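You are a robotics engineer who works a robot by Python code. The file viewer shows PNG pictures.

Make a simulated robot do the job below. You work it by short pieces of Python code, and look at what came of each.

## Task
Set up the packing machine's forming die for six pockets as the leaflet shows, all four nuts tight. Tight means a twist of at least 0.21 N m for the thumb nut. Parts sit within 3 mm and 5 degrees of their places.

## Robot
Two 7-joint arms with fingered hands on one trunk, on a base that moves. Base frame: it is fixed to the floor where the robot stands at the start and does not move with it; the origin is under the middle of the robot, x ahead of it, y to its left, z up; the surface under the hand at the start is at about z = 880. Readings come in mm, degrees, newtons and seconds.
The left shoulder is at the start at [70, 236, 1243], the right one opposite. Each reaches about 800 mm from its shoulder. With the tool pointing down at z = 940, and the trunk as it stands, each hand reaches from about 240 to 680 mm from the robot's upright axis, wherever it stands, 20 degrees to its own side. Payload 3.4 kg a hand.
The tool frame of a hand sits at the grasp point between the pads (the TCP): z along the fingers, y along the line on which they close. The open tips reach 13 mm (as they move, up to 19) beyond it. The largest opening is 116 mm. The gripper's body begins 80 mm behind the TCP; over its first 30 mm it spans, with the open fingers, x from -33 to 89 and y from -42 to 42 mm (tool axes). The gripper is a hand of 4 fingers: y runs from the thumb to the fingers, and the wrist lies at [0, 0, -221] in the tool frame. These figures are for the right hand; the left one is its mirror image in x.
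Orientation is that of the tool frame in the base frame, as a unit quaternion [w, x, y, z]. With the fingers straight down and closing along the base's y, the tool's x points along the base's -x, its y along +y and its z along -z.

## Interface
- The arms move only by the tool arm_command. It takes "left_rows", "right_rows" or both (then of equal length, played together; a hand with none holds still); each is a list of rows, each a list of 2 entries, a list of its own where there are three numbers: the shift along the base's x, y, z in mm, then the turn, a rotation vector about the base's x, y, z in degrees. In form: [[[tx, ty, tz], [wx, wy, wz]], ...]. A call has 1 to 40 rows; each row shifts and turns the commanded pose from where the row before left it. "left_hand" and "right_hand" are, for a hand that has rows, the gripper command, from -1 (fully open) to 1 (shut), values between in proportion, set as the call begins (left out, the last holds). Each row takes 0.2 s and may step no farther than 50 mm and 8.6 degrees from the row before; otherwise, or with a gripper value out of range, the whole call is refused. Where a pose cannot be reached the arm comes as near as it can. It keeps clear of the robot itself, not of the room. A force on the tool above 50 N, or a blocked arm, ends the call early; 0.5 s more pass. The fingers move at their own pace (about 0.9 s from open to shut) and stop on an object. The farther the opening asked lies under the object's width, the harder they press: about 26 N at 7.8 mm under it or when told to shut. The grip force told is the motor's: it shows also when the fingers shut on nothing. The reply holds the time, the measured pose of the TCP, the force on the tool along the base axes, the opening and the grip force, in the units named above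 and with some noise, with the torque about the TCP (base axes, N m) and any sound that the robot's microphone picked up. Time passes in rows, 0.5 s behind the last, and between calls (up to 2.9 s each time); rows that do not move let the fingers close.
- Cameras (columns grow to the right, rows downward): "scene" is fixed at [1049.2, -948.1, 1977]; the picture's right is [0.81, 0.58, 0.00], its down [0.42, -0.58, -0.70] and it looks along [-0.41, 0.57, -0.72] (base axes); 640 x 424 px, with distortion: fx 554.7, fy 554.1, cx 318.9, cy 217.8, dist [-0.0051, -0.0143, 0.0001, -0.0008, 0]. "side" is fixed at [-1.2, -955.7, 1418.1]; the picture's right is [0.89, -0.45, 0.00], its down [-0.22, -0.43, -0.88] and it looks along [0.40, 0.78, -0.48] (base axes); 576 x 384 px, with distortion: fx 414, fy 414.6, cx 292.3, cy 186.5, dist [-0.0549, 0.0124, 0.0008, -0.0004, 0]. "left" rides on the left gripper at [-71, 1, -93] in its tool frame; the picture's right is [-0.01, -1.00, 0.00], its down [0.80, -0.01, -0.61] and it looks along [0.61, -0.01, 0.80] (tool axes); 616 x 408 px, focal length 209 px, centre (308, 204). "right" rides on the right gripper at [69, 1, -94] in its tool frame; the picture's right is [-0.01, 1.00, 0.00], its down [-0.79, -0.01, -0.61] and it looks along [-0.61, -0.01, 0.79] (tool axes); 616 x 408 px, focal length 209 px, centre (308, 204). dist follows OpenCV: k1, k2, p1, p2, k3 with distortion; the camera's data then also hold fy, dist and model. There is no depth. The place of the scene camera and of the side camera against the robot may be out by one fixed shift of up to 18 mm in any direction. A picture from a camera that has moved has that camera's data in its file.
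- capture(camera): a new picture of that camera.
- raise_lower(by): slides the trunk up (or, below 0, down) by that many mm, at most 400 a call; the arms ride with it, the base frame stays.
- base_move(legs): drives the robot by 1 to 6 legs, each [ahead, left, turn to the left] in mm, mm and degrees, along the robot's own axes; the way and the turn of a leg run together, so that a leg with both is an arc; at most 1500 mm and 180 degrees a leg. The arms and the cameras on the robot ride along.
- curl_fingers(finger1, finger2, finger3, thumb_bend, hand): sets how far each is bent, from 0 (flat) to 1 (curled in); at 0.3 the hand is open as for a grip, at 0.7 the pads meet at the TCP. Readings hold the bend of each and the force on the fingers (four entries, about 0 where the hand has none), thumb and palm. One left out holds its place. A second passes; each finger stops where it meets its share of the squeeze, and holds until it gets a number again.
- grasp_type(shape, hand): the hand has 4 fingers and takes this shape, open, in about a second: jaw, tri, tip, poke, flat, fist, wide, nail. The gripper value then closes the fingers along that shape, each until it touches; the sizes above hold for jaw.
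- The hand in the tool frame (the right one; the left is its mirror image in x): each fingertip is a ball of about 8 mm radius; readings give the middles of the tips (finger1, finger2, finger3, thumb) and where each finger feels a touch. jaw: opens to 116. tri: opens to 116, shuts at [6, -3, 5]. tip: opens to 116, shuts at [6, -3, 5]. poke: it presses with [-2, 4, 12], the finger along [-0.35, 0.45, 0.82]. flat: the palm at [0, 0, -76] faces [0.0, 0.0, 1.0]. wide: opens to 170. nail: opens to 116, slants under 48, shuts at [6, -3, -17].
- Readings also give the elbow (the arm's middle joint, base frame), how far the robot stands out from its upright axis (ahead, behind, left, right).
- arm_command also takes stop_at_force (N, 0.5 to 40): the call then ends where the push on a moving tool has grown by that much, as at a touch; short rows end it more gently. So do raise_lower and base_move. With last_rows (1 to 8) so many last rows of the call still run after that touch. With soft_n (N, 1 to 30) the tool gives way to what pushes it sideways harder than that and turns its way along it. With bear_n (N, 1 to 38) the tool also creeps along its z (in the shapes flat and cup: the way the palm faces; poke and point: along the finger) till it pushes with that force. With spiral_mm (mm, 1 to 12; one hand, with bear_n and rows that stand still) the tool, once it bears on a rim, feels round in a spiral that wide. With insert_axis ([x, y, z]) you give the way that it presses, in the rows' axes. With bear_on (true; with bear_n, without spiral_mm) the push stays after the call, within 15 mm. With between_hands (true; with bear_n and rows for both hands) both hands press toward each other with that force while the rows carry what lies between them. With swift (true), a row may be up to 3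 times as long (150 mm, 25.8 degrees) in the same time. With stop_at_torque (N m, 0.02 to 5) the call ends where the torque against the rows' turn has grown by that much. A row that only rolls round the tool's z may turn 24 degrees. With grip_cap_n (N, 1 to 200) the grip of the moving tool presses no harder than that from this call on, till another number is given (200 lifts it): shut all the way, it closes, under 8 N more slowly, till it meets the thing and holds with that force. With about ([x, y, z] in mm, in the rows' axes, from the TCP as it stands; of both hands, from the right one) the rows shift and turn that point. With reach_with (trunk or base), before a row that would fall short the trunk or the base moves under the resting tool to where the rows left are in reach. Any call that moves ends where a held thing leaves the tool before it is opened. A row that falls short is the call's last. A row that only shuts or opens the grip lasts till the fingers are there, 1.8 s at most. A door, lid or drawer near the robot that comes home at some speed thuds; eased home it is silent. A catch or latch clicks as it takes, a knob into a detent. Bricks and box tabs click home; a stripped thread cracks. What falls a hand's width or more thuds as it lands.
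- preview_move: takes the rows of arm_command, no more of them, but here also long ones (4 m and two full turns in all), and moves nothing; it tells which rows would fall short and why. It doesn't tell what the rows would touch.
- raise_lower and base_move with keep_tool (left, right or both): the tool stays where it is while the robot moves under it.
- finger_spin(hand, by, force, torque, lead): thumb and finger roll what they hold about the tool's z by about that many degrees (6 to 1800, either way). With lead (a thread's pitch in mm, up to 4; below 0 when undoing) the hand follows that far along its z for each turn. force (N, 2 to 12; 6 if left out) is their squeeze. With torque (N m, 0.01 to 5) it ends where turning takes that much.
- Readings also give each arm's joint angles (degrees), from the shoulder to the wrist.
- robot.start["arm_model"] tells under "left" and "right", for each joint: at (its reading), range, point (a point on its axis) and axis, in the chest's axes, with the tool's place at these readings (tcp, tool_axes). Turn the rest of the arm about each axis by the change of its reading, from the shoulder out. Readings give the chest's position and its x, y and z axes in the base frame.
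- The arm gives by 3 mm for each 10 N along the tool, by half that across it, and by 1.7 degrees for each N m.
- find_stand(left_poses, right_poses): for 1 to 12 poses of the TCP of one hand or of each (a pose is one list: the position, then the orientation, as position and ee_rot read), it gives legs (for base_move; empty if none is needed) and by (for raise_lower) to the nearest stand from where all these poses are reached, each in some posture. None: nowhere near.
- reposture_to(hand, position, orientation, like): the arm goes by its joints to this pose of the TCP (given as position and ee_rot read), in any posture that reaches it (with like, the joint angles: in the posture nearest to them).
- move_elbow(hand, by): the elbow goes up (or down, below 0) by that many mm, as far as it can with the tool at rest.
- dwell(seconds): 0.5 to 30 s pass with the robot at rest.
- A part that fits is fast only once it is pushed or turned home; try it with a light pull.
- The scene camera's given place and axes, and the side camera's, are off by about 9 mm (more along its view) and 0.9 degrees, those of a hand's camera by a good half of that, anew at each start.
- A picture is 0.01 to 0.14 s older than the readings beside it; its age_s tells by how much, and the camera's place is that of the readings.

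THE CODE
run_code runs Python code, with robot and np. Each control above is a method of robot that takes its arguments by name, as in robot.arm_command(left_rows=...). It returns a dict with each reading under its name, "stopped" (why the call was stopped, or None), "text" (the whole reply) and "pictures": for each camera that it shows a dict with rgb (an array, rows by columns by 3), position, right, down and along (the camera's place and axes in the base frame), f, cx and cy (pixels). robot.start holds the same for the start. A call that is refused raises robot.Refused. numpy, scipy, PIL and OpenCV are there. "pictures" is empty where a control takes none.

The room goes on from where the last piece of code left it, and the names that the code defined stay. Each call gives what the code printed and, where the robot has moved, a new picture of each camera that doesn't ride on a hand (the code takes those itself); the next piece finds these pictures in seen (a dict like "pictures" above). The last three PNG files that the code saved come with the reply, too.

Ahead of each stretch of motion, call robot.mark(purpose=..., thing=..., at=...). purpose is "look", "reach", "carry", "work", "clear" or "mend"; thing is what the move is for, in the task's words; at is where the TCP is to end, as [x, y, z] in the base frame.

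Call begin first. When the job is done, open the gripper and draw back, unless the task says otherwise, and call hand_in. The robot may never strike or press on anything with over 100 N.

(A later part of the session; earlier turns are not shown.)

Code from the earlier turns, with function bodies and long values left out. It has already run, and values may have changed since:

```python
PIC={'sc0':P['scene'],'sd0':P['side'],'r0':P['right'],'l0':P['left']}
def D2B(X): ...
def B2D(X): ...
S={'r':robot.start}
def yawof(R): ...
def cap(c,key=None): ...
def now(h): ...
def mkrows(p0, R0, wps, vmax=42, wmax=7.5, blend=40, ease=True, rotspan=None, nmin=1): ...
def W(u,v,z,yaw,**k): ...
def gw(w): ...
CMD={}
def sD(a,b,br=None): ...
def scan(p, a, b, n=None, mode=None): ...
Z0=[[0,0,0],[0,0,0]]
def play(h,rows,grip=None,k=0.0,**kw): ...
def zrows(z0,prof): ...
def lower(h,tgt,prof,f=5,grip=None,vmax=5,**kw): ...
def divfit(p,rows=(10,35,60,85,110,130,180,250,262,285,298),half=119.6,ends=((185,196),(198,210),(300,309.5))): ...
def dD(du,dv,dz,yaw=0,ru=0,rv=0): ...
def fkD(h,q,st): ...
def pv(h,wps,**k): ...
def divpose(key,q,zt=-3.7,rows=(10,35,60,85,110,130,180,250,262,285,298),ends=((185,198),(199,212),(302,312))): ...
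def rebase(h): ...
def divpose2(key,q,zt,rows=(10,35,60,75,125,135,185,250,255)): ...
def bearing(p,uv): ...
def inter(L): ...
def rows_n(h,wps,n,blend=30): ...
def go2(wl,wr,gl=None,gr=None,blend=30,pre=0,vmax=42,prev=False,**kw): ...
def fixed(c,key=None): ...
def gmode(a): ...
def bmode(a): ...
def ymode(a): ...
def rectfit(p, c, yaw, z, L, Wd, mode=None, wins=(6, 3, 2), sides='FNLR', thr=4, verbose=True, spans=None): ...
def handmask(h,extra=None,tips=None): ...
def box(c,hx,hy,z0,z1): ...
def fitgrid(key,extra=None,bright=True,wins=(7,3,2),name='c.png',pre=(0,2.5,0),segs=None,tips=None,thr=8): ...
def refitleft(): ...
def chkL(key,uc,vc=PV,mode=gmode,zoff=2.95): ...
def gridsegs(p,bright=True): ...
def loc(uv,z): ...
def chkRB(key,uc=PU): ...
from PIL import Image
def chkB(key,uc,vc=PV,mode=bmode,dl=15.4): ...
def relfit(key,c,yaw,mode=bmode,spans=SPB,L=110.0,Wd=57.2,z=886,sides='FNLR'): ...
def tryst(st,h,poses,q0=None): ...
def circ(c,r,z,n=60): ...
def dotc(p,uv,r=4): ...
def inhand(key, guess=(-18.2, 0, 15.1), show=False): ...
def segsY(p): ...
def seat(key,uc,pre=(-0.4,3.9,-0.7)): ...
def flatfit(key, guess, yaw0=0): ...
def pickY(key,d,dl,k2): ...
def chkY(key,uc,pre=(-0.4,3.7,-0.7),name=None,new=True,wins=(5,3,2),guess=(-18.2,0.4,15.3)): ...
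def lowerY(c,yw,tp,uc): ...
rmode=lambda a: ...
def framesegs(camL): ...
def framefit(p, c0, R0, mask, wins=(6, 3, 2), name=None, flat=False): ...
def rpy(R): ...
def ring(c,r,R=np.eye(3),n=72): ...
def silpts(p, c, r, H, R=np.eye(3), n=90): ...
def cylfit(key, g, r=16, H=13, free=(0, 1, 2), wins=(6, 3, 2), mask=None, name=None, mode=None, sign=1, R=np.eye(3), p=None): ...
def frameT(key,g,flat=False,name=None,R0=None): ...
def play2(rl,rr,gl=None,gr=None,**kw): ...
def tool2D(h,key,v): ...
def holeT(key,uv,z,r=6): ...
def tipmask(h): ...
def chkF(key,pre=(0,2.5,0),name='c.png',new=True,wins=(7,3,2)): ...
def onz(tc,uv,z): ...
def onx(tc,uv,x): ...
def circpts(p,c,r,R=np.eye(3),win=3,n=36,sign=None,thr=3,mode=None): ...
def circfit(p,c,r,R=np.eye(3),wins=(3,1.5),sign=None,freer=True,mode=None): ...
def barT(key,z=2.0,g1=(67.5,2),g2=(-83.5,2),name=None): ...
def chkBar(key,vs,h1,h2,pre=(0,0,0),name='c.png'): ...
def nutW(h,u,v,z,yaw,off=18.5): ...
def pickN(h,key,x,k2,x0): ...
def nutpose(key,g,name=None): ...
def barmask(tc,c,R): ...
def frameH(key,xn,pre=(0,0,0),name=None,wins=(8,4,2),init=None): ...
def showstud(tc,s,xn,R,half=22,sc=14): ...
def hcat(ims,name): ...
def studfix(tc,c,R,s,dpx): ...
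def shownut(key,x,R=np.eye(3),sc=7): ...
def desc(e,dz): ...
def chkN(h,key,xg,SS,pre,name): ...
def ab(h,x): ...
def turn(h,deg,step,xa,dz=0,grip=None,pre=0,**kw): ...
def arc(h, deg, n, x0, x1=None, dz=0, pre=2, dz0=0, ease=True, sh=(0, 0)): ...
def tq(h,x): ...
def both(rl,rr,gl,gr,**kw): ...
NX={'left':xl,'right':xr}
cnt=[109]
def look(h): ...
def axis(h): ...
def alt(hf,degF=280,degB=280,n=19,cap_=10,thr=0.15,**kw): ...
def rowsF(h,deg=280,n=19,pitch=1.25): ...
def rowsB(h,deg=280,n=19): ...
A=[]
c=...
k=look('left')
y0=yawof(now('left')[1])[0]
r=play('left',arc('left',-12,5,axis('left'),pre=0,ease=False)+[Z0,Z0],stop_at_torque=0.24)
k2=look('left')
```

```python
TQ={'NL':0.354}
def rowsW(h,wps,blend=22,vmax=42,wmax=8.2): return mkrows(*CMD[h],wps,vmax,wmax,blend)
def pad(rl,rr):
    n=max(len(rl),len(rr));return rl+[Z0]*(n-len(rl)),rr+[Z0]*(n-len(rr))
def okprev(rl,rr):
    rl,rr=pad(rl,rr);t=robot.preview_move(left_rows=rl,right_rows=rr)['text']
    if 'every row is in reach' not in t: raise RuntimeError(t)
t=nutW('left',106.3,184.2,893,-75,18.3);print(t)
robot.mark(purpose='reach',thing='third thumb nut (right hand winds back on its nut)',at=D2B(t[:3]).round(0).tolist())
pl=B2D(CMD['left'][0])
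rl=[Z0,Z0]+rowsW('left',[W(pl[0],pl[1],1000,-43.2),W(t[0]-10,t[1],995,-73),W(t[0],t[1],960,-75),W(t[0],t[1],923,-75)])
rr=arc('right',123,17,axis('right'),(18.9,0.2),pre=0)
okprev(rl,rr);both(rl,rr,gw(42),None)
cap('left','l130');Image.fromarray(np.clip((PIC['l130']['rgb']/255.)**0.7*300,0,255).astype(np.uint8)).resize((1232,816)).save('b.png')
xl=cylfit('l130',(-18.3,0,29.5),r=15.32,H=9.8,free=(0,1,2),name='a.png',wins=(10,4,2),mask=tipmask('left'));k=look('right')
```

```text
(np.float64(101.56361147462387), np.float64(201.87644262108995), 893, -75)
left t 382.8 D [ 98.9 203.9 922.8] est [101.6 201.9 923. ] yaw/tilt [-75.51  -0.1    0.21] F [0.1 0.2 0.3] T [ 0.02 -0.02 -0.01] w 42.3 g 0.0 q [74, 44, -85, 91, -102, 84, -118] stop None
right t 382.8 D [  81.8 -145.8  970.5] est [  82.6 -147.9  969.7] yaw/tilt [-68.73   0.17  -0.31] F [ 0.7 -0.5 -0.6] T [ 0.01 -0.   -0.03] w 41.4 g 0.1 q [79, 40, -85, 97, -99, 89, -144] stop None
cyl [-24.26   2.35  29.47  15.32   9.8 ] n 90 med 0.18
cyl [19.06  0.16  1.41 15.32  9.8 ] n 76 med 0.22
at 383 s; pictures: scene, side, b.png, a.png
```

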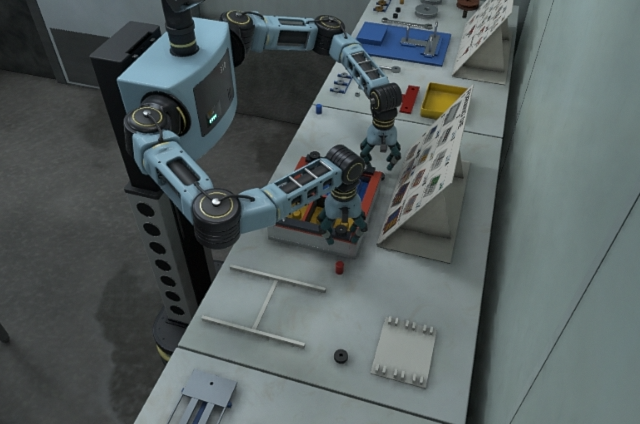

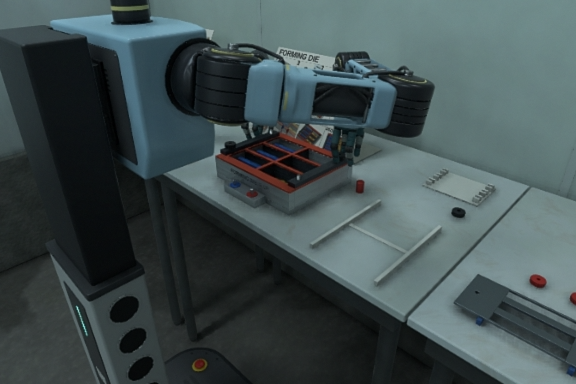

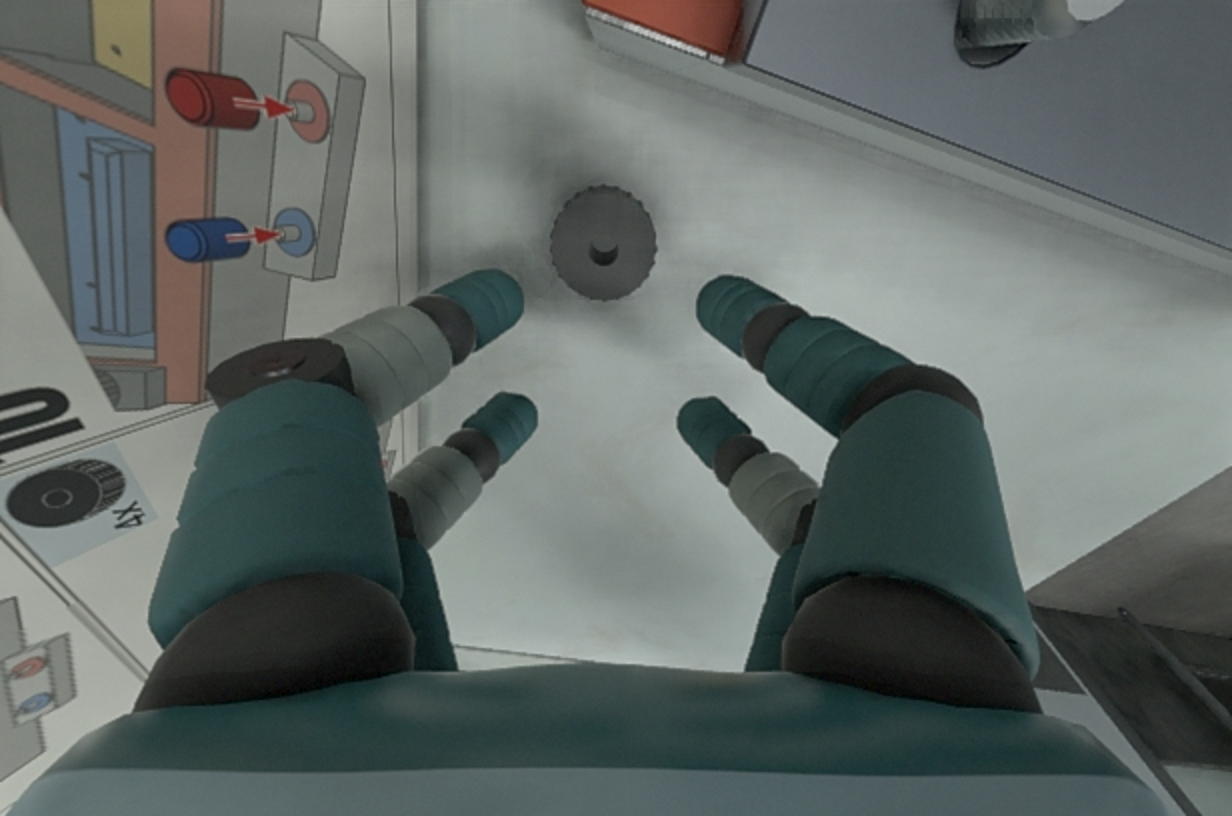

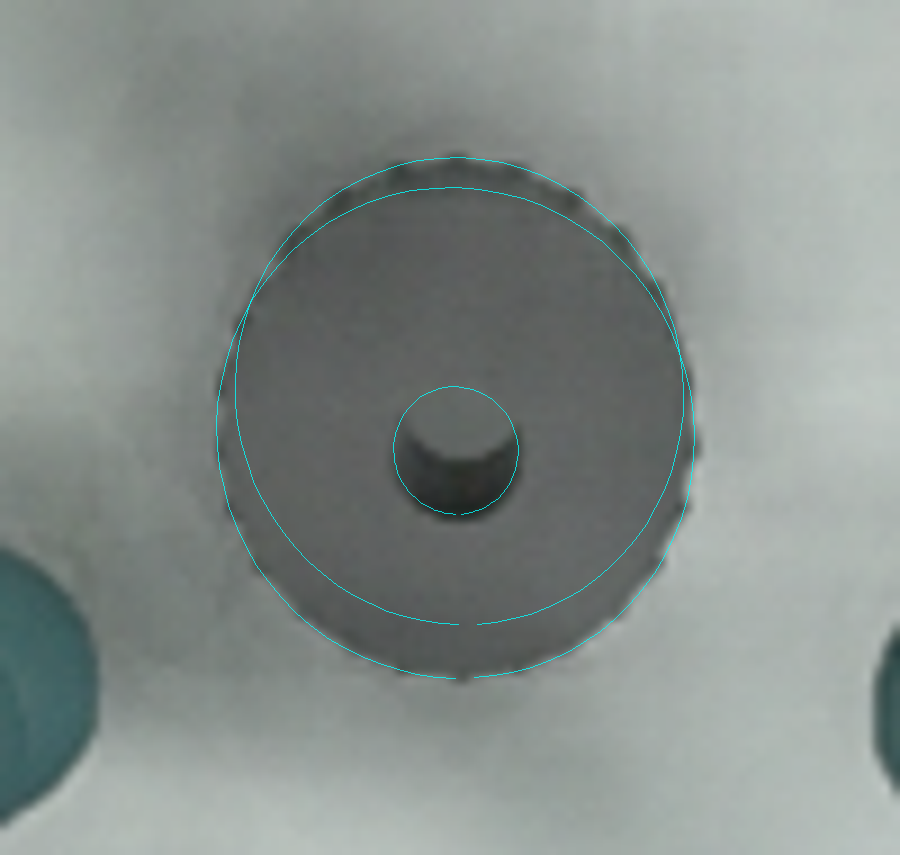

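```python
robot.mark(purpose='work',thing='far right thumb nut, screw it down (left hand reaches for the third nut)',at=D2B([83,-146,968]).round(0).tolist())
e=tool2D('left','l130',[xl[0]+18.4,xl[1],xl[2]-1.1]);print(e)
rl=[dD(e[0]*0.6,e[1]*0.6,-2),dD(e[0]*0.4,e[1]*0.4,-4)]+[dD(0,0,(e[2]+6)/5)]*5
r=both(rl,rowsF('right',280,27),None,gw(8),swift=True,stop_at_torque=0.15,grip_cap_n=12)
kr=look('right');print(tq('right',axis('right')),r['right_finger forces'])
cap('left','l131');xl=cylfit('l131',(-18.4,0,1),r=15.32,H=9.8,free=(0,1,2),mask=tipmask('left'))[:3]
hcat([shownut('l131',xl),shownut(kr,NX['right'])],'a.png')
```

```text
[  3.68708557  -4.97796103 -28.39783508]
left t 387.1 D [103.2 195.5 894.3] est [103.2 195.5 894.3] yaw/tilt [-75.53  -0.06   0.13] F [-0.1  0.1  1.5] T [-0.05 -0.05  0.  ] w 42.3 g 0.0 q [73, 41, -88, 88, -103, 80, -118] stop stopped in row 18 (right hand): the torque grew by the amount asked; the commanded pose is now the measured one
    stopped in row 18 (right hand) the torque grew by the amount asked; the commanded pose is now the measured one
right t 387.1 D [  60.  -118.6  969.8] est [  60.  -118.6  969.8] yaw/tilt [145.84  -0.34  -0.06] F [-0.3  0.4  0.1] T [0.02 0.03 0.12] w 22.8 g 11.9 q [74, 37, -79, 101, -102, 94, 7] stop stopped in row 18 (right hand): the torque grew by the amount asked; the commanded pose is now the measured one
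    stopped in row 18 (right hand) the torque grew by the amount asked; the commanded pose is now the measured one
cyl [19.01  0.5   0.51 15.32  9.8 ] n 55 med 0.12
0.117 [11.5, 0.0, 0.1, 0.0, 11.2, 0.0]
cyl [-16.22   0.44   0.63  15.32   9.8 ] n 89 med 0.16
at 387 s; pictures: scene, side, a.png
```

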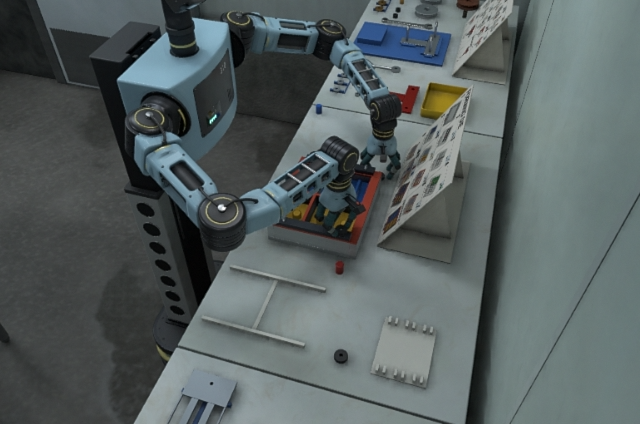

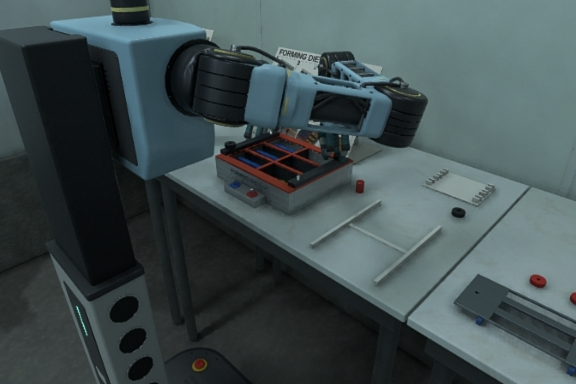

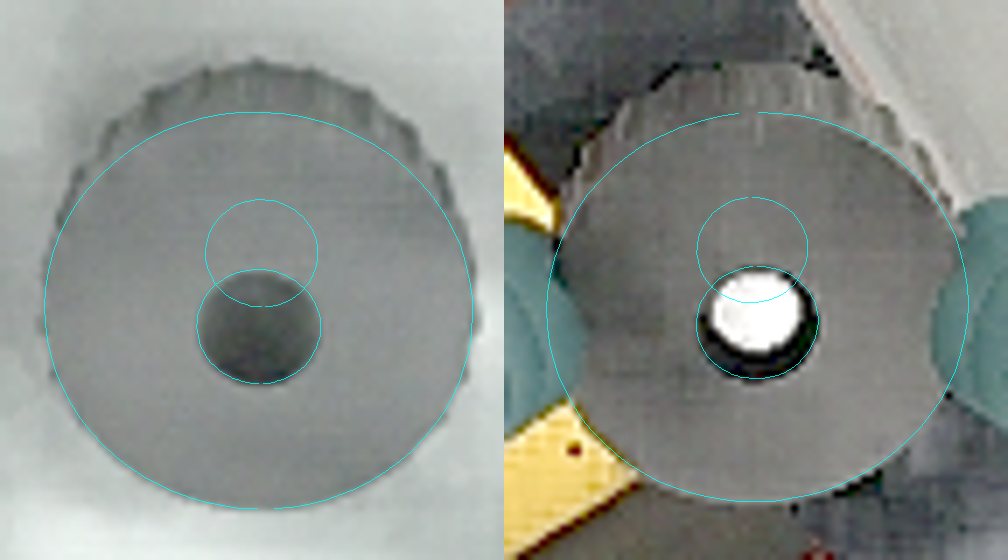

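```python
robot.mark(purpose='work',thing='far right thumb nut, tighten',at=D2B([57,-128,969]).round(0).tolist())
e=tool2D('left','l131',[xl[0]+18.3,xl[1]*0.5,-0.3]);y0=yawof(now('right')[1])[0]
r=both([dD(*e)],arc('right',-29,10,axis('right'),dz=-0.1,pre=2,ease=False)+[Z0,Z0],None,gw(4),grip_cap_n=22,stop_at_torque=0.34)
print('turned',yawof(now('right')[1])[0]-y0,'torque',tq('right',axis('right')),r['right_finger forces'],r['text'][-120:])
kr=look('right');cap('left','l132');xl=cylfit('l132',(-18.4,0,1),r=15.32,H=9.8,free=(0,1,2),mask=tipmask('left'))[:3]
hcat([shownut('l132',xl),shownut(kr,NX['right'])],'a.png')
```

```text
left t 390.9 D [101.6 198.8 894.3] est [102.8 197.5 894.6] yaw/tilt [-75.64  -0.08   0.14] F [-0.2  0.   0.1] T [-0.03  0.02  0.03] w 42.3 g 0.0 q [73, 42, -88, 88, -102, 80, -119] stop None
right t 390.9 D [  68.6 -113.   968.6] est [  67.3 -112.7  969.7] yaw/tilt [117.23  -0.41  -0.03] F [-2.6 -0.4 -0. ] T [0.02 0.03 0.24] w 20.9 g 22.0 q [73, 35, -77, 98, -104, 95, 34] stop None
turned -28.607428098491965 torque 0.288 [23.8, 0.1, 0.1, 0.0, 21.1, 0.0] position: [43.5, -176.4, 1242.4]
chest axes: [[0.948, 0.3181, -0.0026], [-0.3181, 0.948, -0.0002], [0.0024, 0.001, 1.0]]
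cyl [18.65  0.82  0.63 15.32  9.8 ] n 47 med 0.17
cyl [-18.7    0.03   1.27  15.32   9.8 ] n 89 med 0.2
at 391 s; pictures: scene, side, a.png
```

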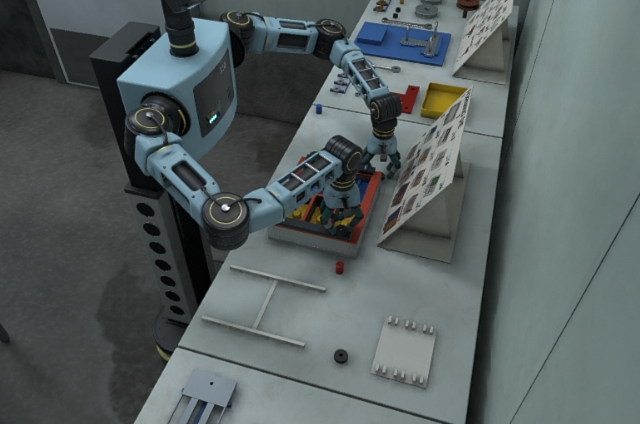

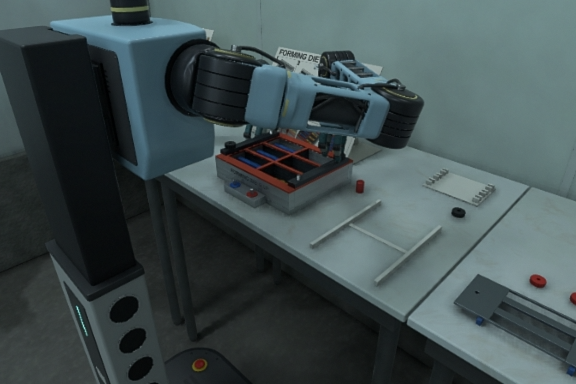

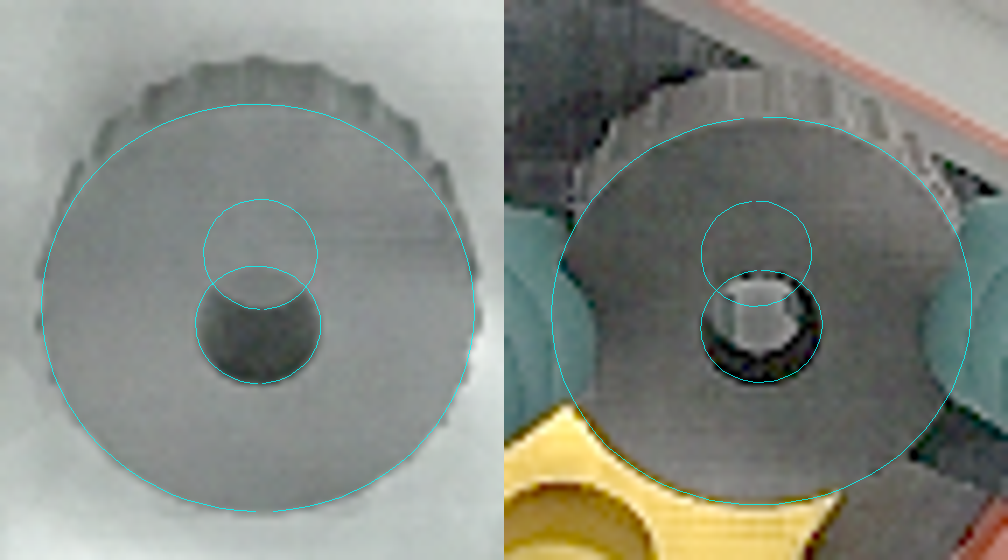

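```python
y0=yawof(now('right')[1])[0]
r=both([Z0],arc('right',-8,3,axis('right'),pre=0,ease=False)+[Z0,Z0,Z0],gw(17),None,stop_at_torque=0.2)
print('turned',yawof(now('right')[1])[0]-y0,'torque',tq('right',axis('right')),r['right_finger forces'],r['left_finger forces'],r['text'][-120:])
TQ['FR']=tq('right',axis('right'))
cap('left','l133');xl=nutpose('l133',xl)
hcat([shownut('l133',xl)],'a.png')
```

```text
left t 392.8 D [101.8 198.8 894.1] est [101.6 198.8 894.3] yaw/tilt [-75.64  -0.1    0.14] F [ 0.2 -0.1  0.1] T [ 0.   -0.03 -0.01] w 23.6 g 20.8 q [73, 42, -88, 88, -102, 80, -119] stop None
right t 392.8 D [  71.6 -113.1  969. ] est [  71.  -112.1  968.6] yaw/tilt [109.18  -0.32   0.17] F [-2.1  0.3  0.3] T [0.03 0.01 0.32] w 20.8 g 22.0 q [72, 34, -77, 98, -104, 95, 42] stop None
turned -8.052214375255431 torque 0.355 [23.0, 0.0, 0.0, 0.0, 21.9, 0.0] [19.9, 0.0, 0.0, 0.1, 20.0, 0.1] osition: [44.0, -176.1, 1242.4]
chest axes: [[0.948, 0.3182, -0.0031], [-0.3182, 0.948, -0.0002], [0.0028, 0.0012, 1.0]]
cyl [-18.79   0.2   -0.59  15.32   9.8 ] n 51 med 0.2
at 393 s; pictures: scene, side, a.png
```

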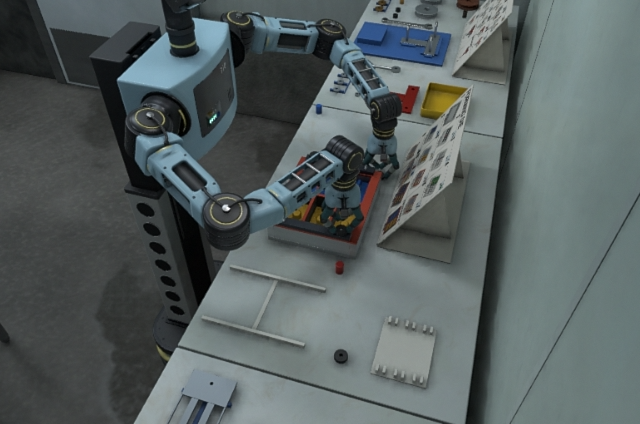

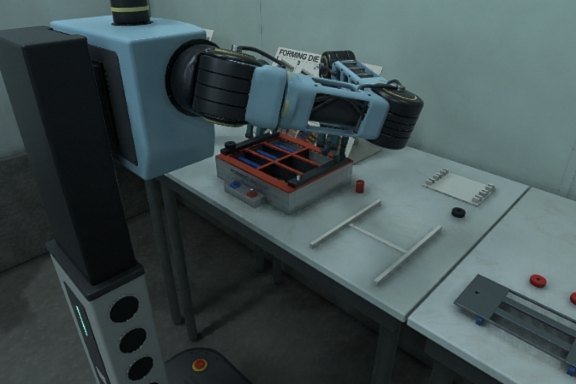

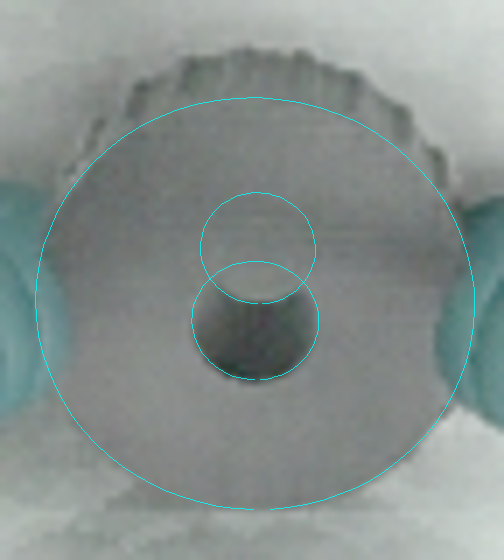

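```python
t=nutW('right',161.2,-425.4-1,893,200,19);print(t)
robot.mark(purpose='reach',thing='fourth thumb nut (left hand carries the third to the far left stud)',at=D2B(t[:3]).round(0).tolist())
pl=B2D(CMD['left'][0]);pr=B2D(CMD['right'][0])
tl=nutW('left',78,140,1027,35,20)
rl=rowsW('left',[W(pl[0],pl[1],985,-75.6),W(*nutW('left',90,165,1022,-40,20)),W(*tl)],blend=18)
rr=[Z0,Z0]+rowsW('right',[W(pr[0],pr[1],1000,109.2),W(t[0]-10,t[1]+30,990,194),W(t[0],t[1],955,200),W(t[0],t[1],922,200)])
print(len(rl),len(rr));okprev(rl,rr);both(rl,rr,None,gw(42),grip_cap_n=13)
cap('right','r134');xr=cylfit('r134',(19,0,30),r=15.32,H=9.8,free=(0,1,2),name='a.png',wins=(10,4,2),mask=tipmask('right'))
cap('left','l134');xl=nutpose('l134',xl);print(S['r']['left_finger forces'])
Image.fromarray(np.clip((PIC['l134']['rgb']/255.)**0.7*300,0,255).astype(np.uint8)).resize((1232,816)).save('b.png')
```

```text
(np.float64(143.34584020506773), np.float64(-432.8983827231877), 893, 200)
18 17
left t 397.7 D [  62.8  132.8 1026.8] est [  61.6  128.5 1027. ] yaw/tilt [34.91 -0.39  0.15] F [ 0.2  0.3 -0.5] T [-0.04  0.   -0.02] w 22.8 g 13.0 q [82, 38, -80, 101, -95, 97, 7] stop None
right t 397.7 D [ 141.6 -430.2  923.4] est [ 143.3 -432.9  922. ] yaw/tilt [-160.54    0.      0.19] F [ 0.6  0.5 -0.7] T [ 0.   -0.03 -0.02] w 42.5 g 0.1 q [70, 56, -76, 64, -99, 83, -102] stop None
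cyl [21.69  0.74 30.35 15.32  9.8 ] n 84 med 0.16
cyl [-18.66  -0.17   0.3   15.32   9.8 ] n 56 med 0.12
[11.5, 0.1, 0.0, 0.0, 11.4, 0.1]
at 398 s; pictures: scene, side, a.png, b.png
```

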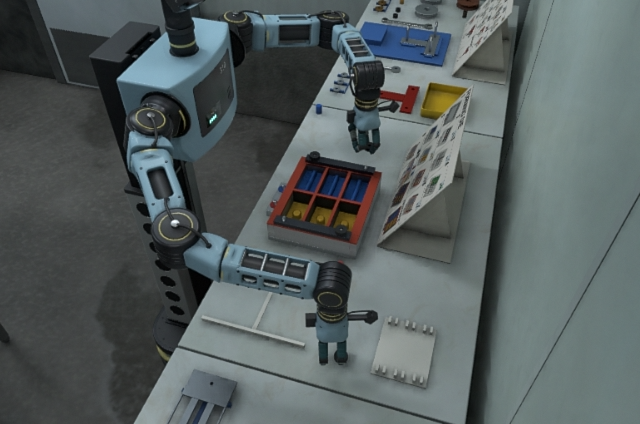

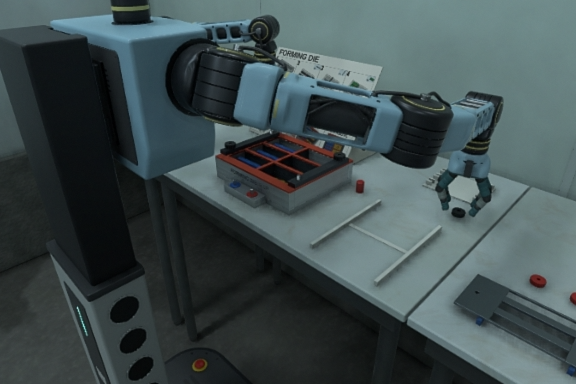

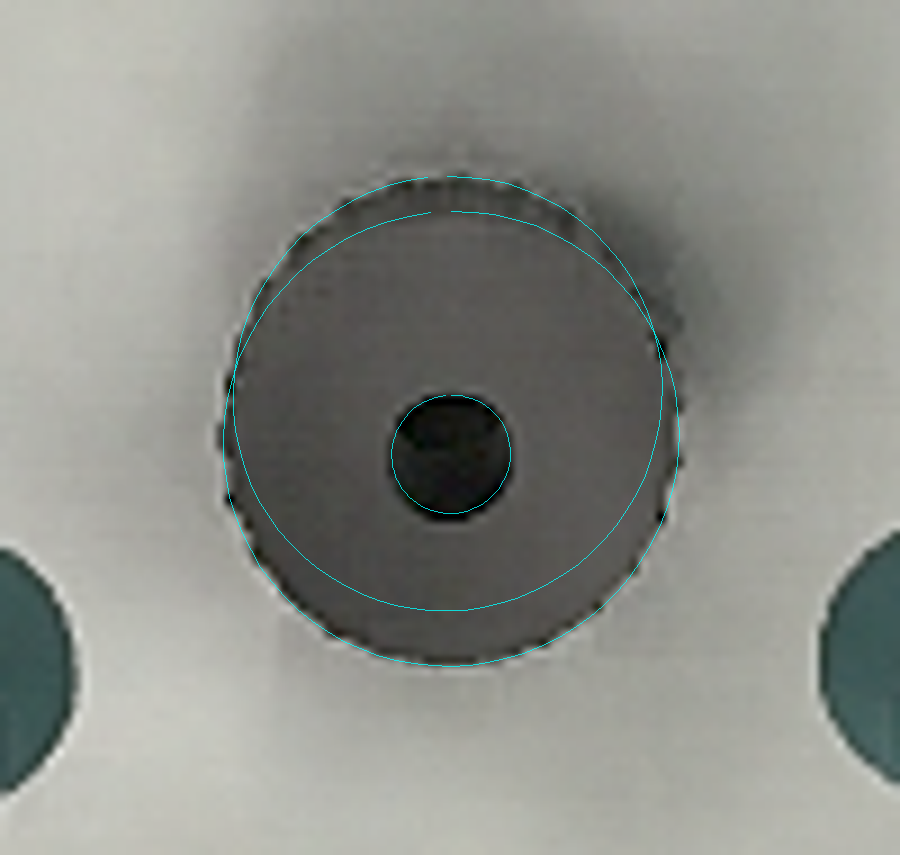

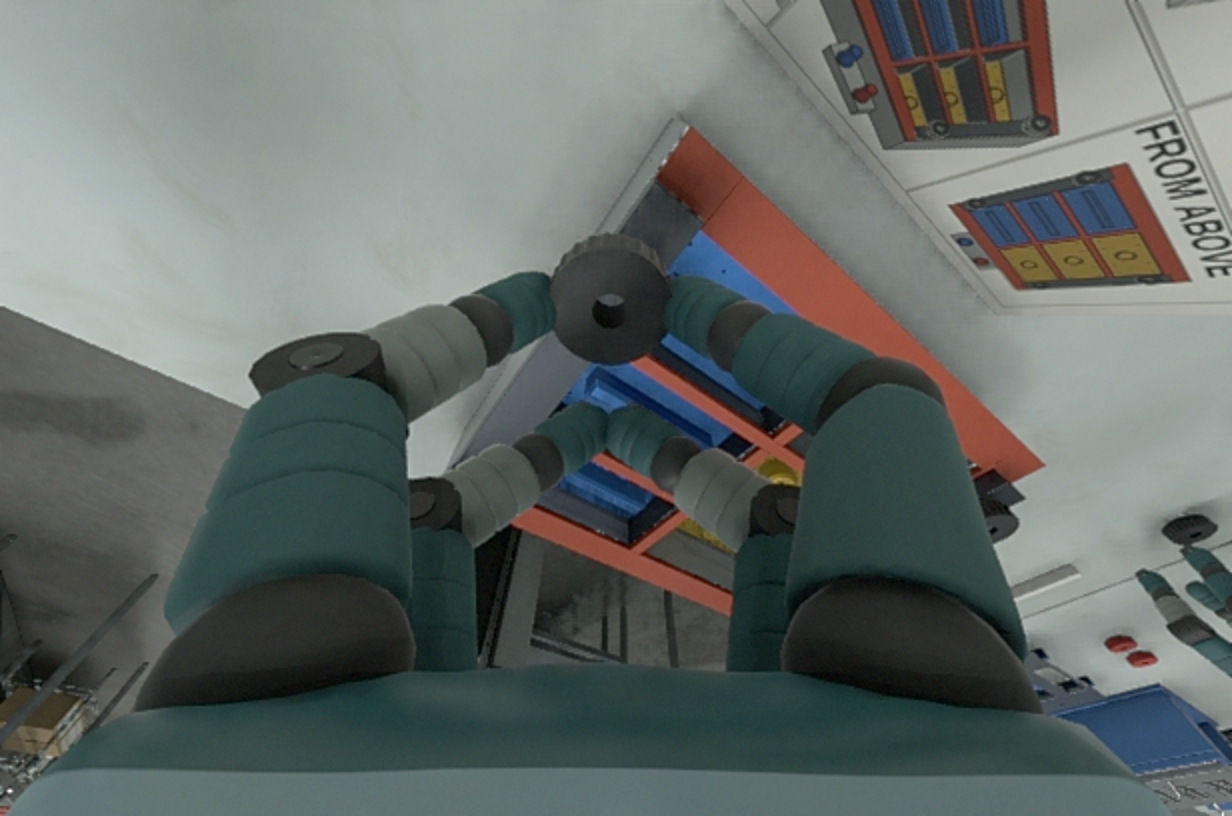

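```python
xr=pickN('right','r134',xr,'r135',19.0)
if xr is not None:
    xr=xr[:3];rebase('right');pr=B2D(CMD['right'][0])
    robot.mark(purpose='carry',thing='thumb nuts to the far left and near right studs',at=D2B([-60,-145,975]).round(0).tolist())
    tl=nutW('left',75.5-1,129.7-1,1027,168,18.7+6);tr=nutW('right',-75.5+1,-129.7,1028,315,19.2+4);print(tl,tr)
    go2([W(*nutW('left',76,135,1027,100,22)),W(*tl)],[W(pr[0],pr[1],945,200),W(60,-310,1015,250),W(*tr)],blend=25)
    cap('left','l136');cap('right','r136')
    xl=nutpose('l136',xl);xr=nutpose('r136',xr)
    tcl,cl,Rl=frameH('l136',xl,pre=(3,4,-3),name='b.png');tcr,cr,Rr=frameH('r136',xr,pre=(-2,0.5,-1.5),name='c.png')
    sl=cl+Rl@np.array([75.5,129.7,22.4]);sr=cr+Rr@np.array([-75.5,-129.7,22.4])
    print('L',(Rl.T@(sl-xl)).round(2),'R',(Rr.T@(sr-xr)).round(2))
    hcat([showstud(tcl,sl,xl,Rl),showstud(tcr,sr,xr,Rr)],'a.png')
```

```text
move [  2.78   0.3  -29.35]
right t 398.9 D [ 145.6 -430.7  891.3] est [ 144.4 -429.9  894. ] yaw/tilt [-160.6     0.07    0.22] F [ 0.8  0.5 -0.5] T [-0.04 -0.03 -0.02] w 42.5 g 0.1 q [68, 53, -76, 60, -99, 79, -103] stop None
cyl [18.05 -0.5   0.26 15.32  9.8 ] n 87 med 0.17
right t 400.2 D [ 145.4 -430.7  891.1] est [ 144.4 -429.9  894. ] yaw/tilt [-160.61    0.09    0.2 ] F [-0.  -0.1  0.8] T [-0.01 -0.03  0.01] w 21.5 g 12.9 q [67, 53, -76, 60, -99, 79, -103] stop None
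[13.2, 0.1, 0.1, 0.0, 13.2, 0.1] [[18.0, 20.9, 4.2], [-18.8, 6.6, 0.8], [-18.9, -5.6, -0.2], [17.2, -18.9, 3.9]]
cyl [18.13  0.53 -0.16 15.32  9.8 ] n 49 med 0.12
(np.float64(98.660245738125), np.float64(123.56458123680133), 1027, 168) (np.float64(-58.0951226764721), np.float64(-146.1048773235279), 1028, 315)
left t 405.1 D [  93.8  121.2 1026.2] est [  93.8  121.2 1026.2] yaw/tilt [167.85  -0.23   0.4 ] F [-0.2 -0.3  0.4] T [ 0.01 -0.   -0.01] w 22.8 g 12.8 q [81, 31, -77, 90, -98, 99, 135] stop None
right t 405.1 D [ -59.1 -145.1 1029.4] est [ -58.4 -145.8 1028.4] yaw/tilt [-44.68   0.27   0.02] F [-0.5  0.2  0.9] T [ 0.   -0.02  0.02] w 21.3 g 13.7 q [79, 53, -77, 132, -92, 98, -146] stop None
cyl [-18.89  -0.21   0.13  15.32   9.8 ] n 54 med 0.13
cyl [18.3   0.66 -0.06 15.32  9.8 ] n 46 med 0.12
n 236 rms 0.17
n 252 rms 0.23
tool by frame [  97.17  123.7  1021.63] reading [  93.8  121.2 1026.2]
n 273 rms 0.17
n 301 rms 0.19
tool by frame [ -60.15 -143.06 1028.82] reading [ -59.1 -145.1 1029.4]
L [ -3.23   1.88 -58.01] R [ -2.83  -0.   -65.22]
at 405 s; pictures: scene, side, b.png, c.png, a.png
```

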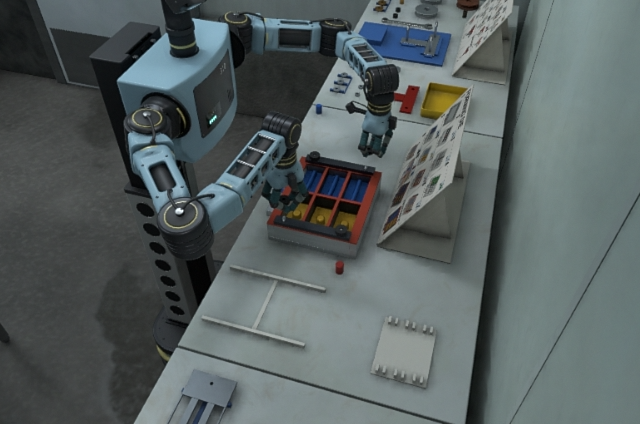

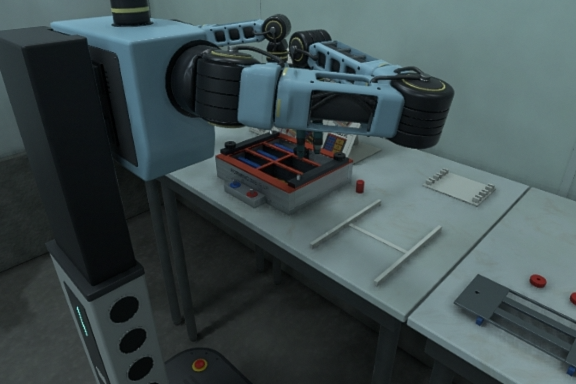

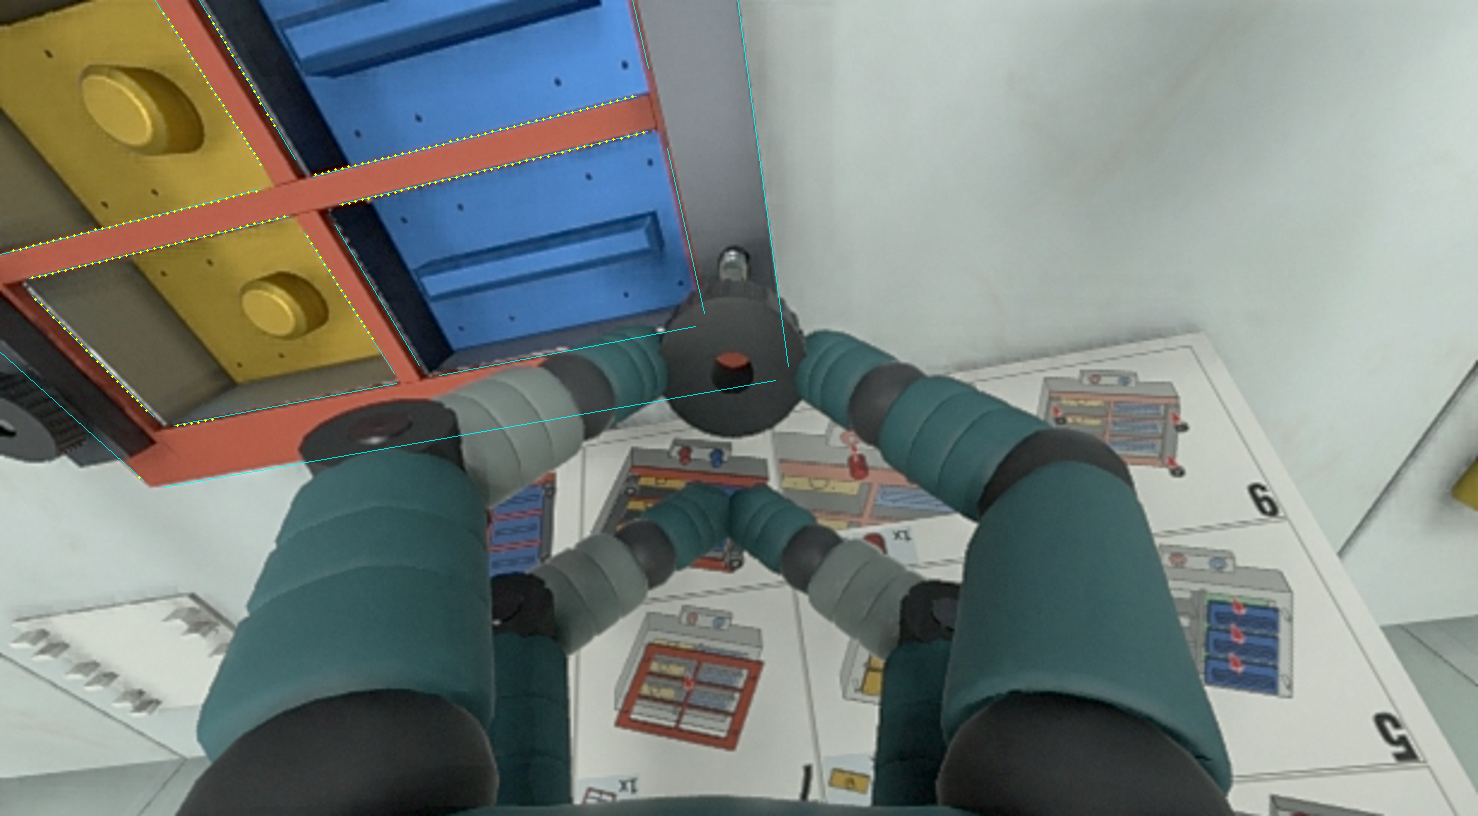

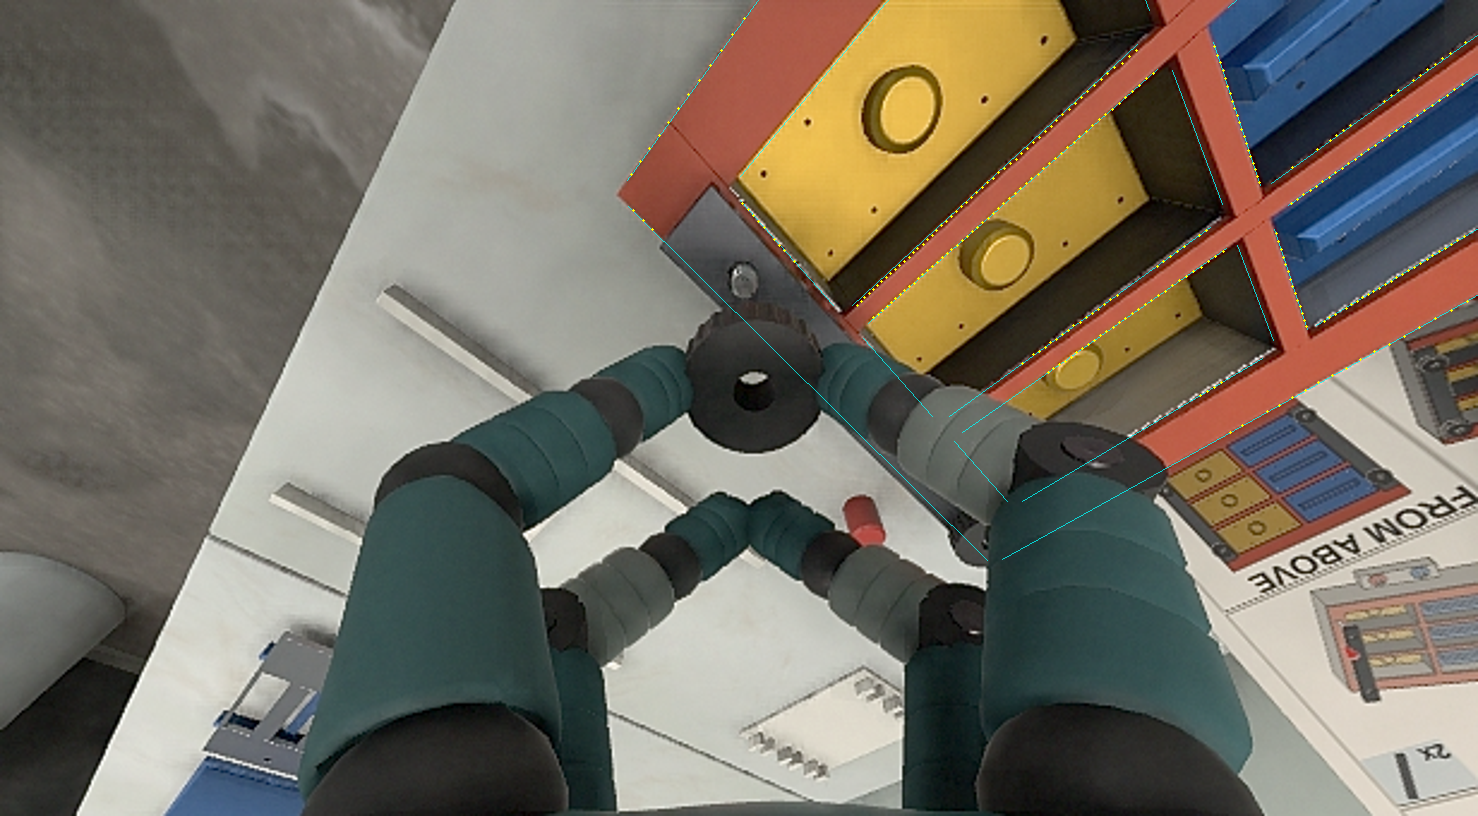

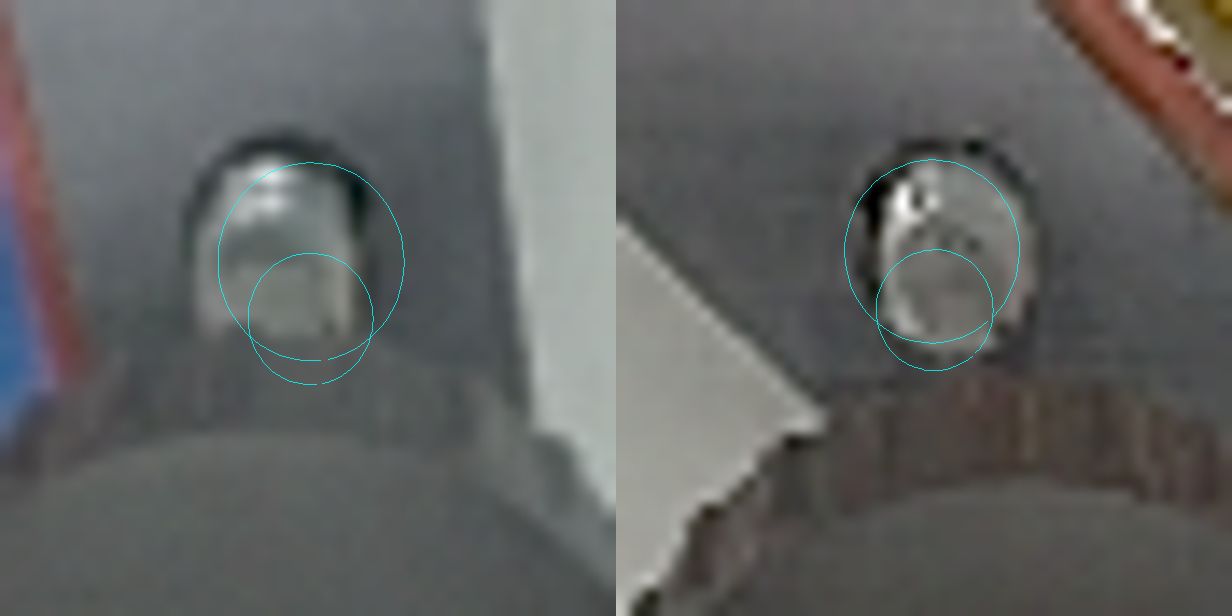

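```python
SL=studfix(tcl,cl,Rl,sl,(-34/14,-23/14));SR=studfix(tcr,cr,Rr,sr,(23/14,-22/14));print(SL.round(2),SR.round(2))
eL=Rl.T@(cl+Rl@SL-xl);eR=Rr.T@(cr+Rr@SR-xr);print(eL.round(2),eR.round(2))
dl_=desc(eL,eL[2]+13.2+3.0);dl_[0][1]=dD(0,0,0,0,-0.35,-0.2)[1]
play2(dl_,desc(eR,eR[2]+13.2+4.5))
xl,eL=chkN('left','l137',xl,SL,(3,2.5,-4),'b.png');xr,eR=chkN('right','r137',xr,SR,(-1,2,-1),'c.png')
hcat([shownut('l137',xl),shownut('r137',xr)],'a.png')
```

```text
[ 74.13 128.25  22.4 ] [ -75.42 -128.05   22.4 ]
[ -4.61   0.43 -58.01] [ -2.75   1.64 -65.22]
left t 406.6 D [ 88.3 121.6 984.9] est [ 89.2 121.6 984.4] yaw/tilt [168.02  -0.17  -0.09] F [ 0.3  0.5 -0.4] T [ 0.03 -0.01 -0.03] w 22.8 g 12.9 q [77, 32, -79, 92, -101, 94, 135] stop None
right t 406.6 D [ -59.7 -143.7  980.9] est [ -61.2 -144.1  980.9] yaw/tilt [-44.81   0.1    0.06] F [-0.3 -0.4 -0.5] T [ 0.   -0.02  0.01] w 21.3 g 12.7 q [74, 53, -81, 132, -100, 93, -147] stop None
cyl [-18.84  -0.21   0.03  15.32   9.8 ] n 53 med 0.14
n 272 rms 0.26
n 248 rms 0.26
tool by frame [ 92.57 124.51 981.49] reading [ 88.3 121.6 984.9]
left stud-nut [ -0.06  -0.39 -17.92] gap 4.7
cyl [18.24  0.65 -0.02 15.32  9.8 ] n 43 med 0.1
n 251 rms 0.17
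n 250 rms 0.19
tool by frame [ -61.26 -142.72  980.34] reading [ -59.7 -143.7  980.9]
right stud-nut [ -1.67   1.35 -16.75] gap 3.5
at 407 s; pictures: scene, side, b.png, c.png, a.png
```

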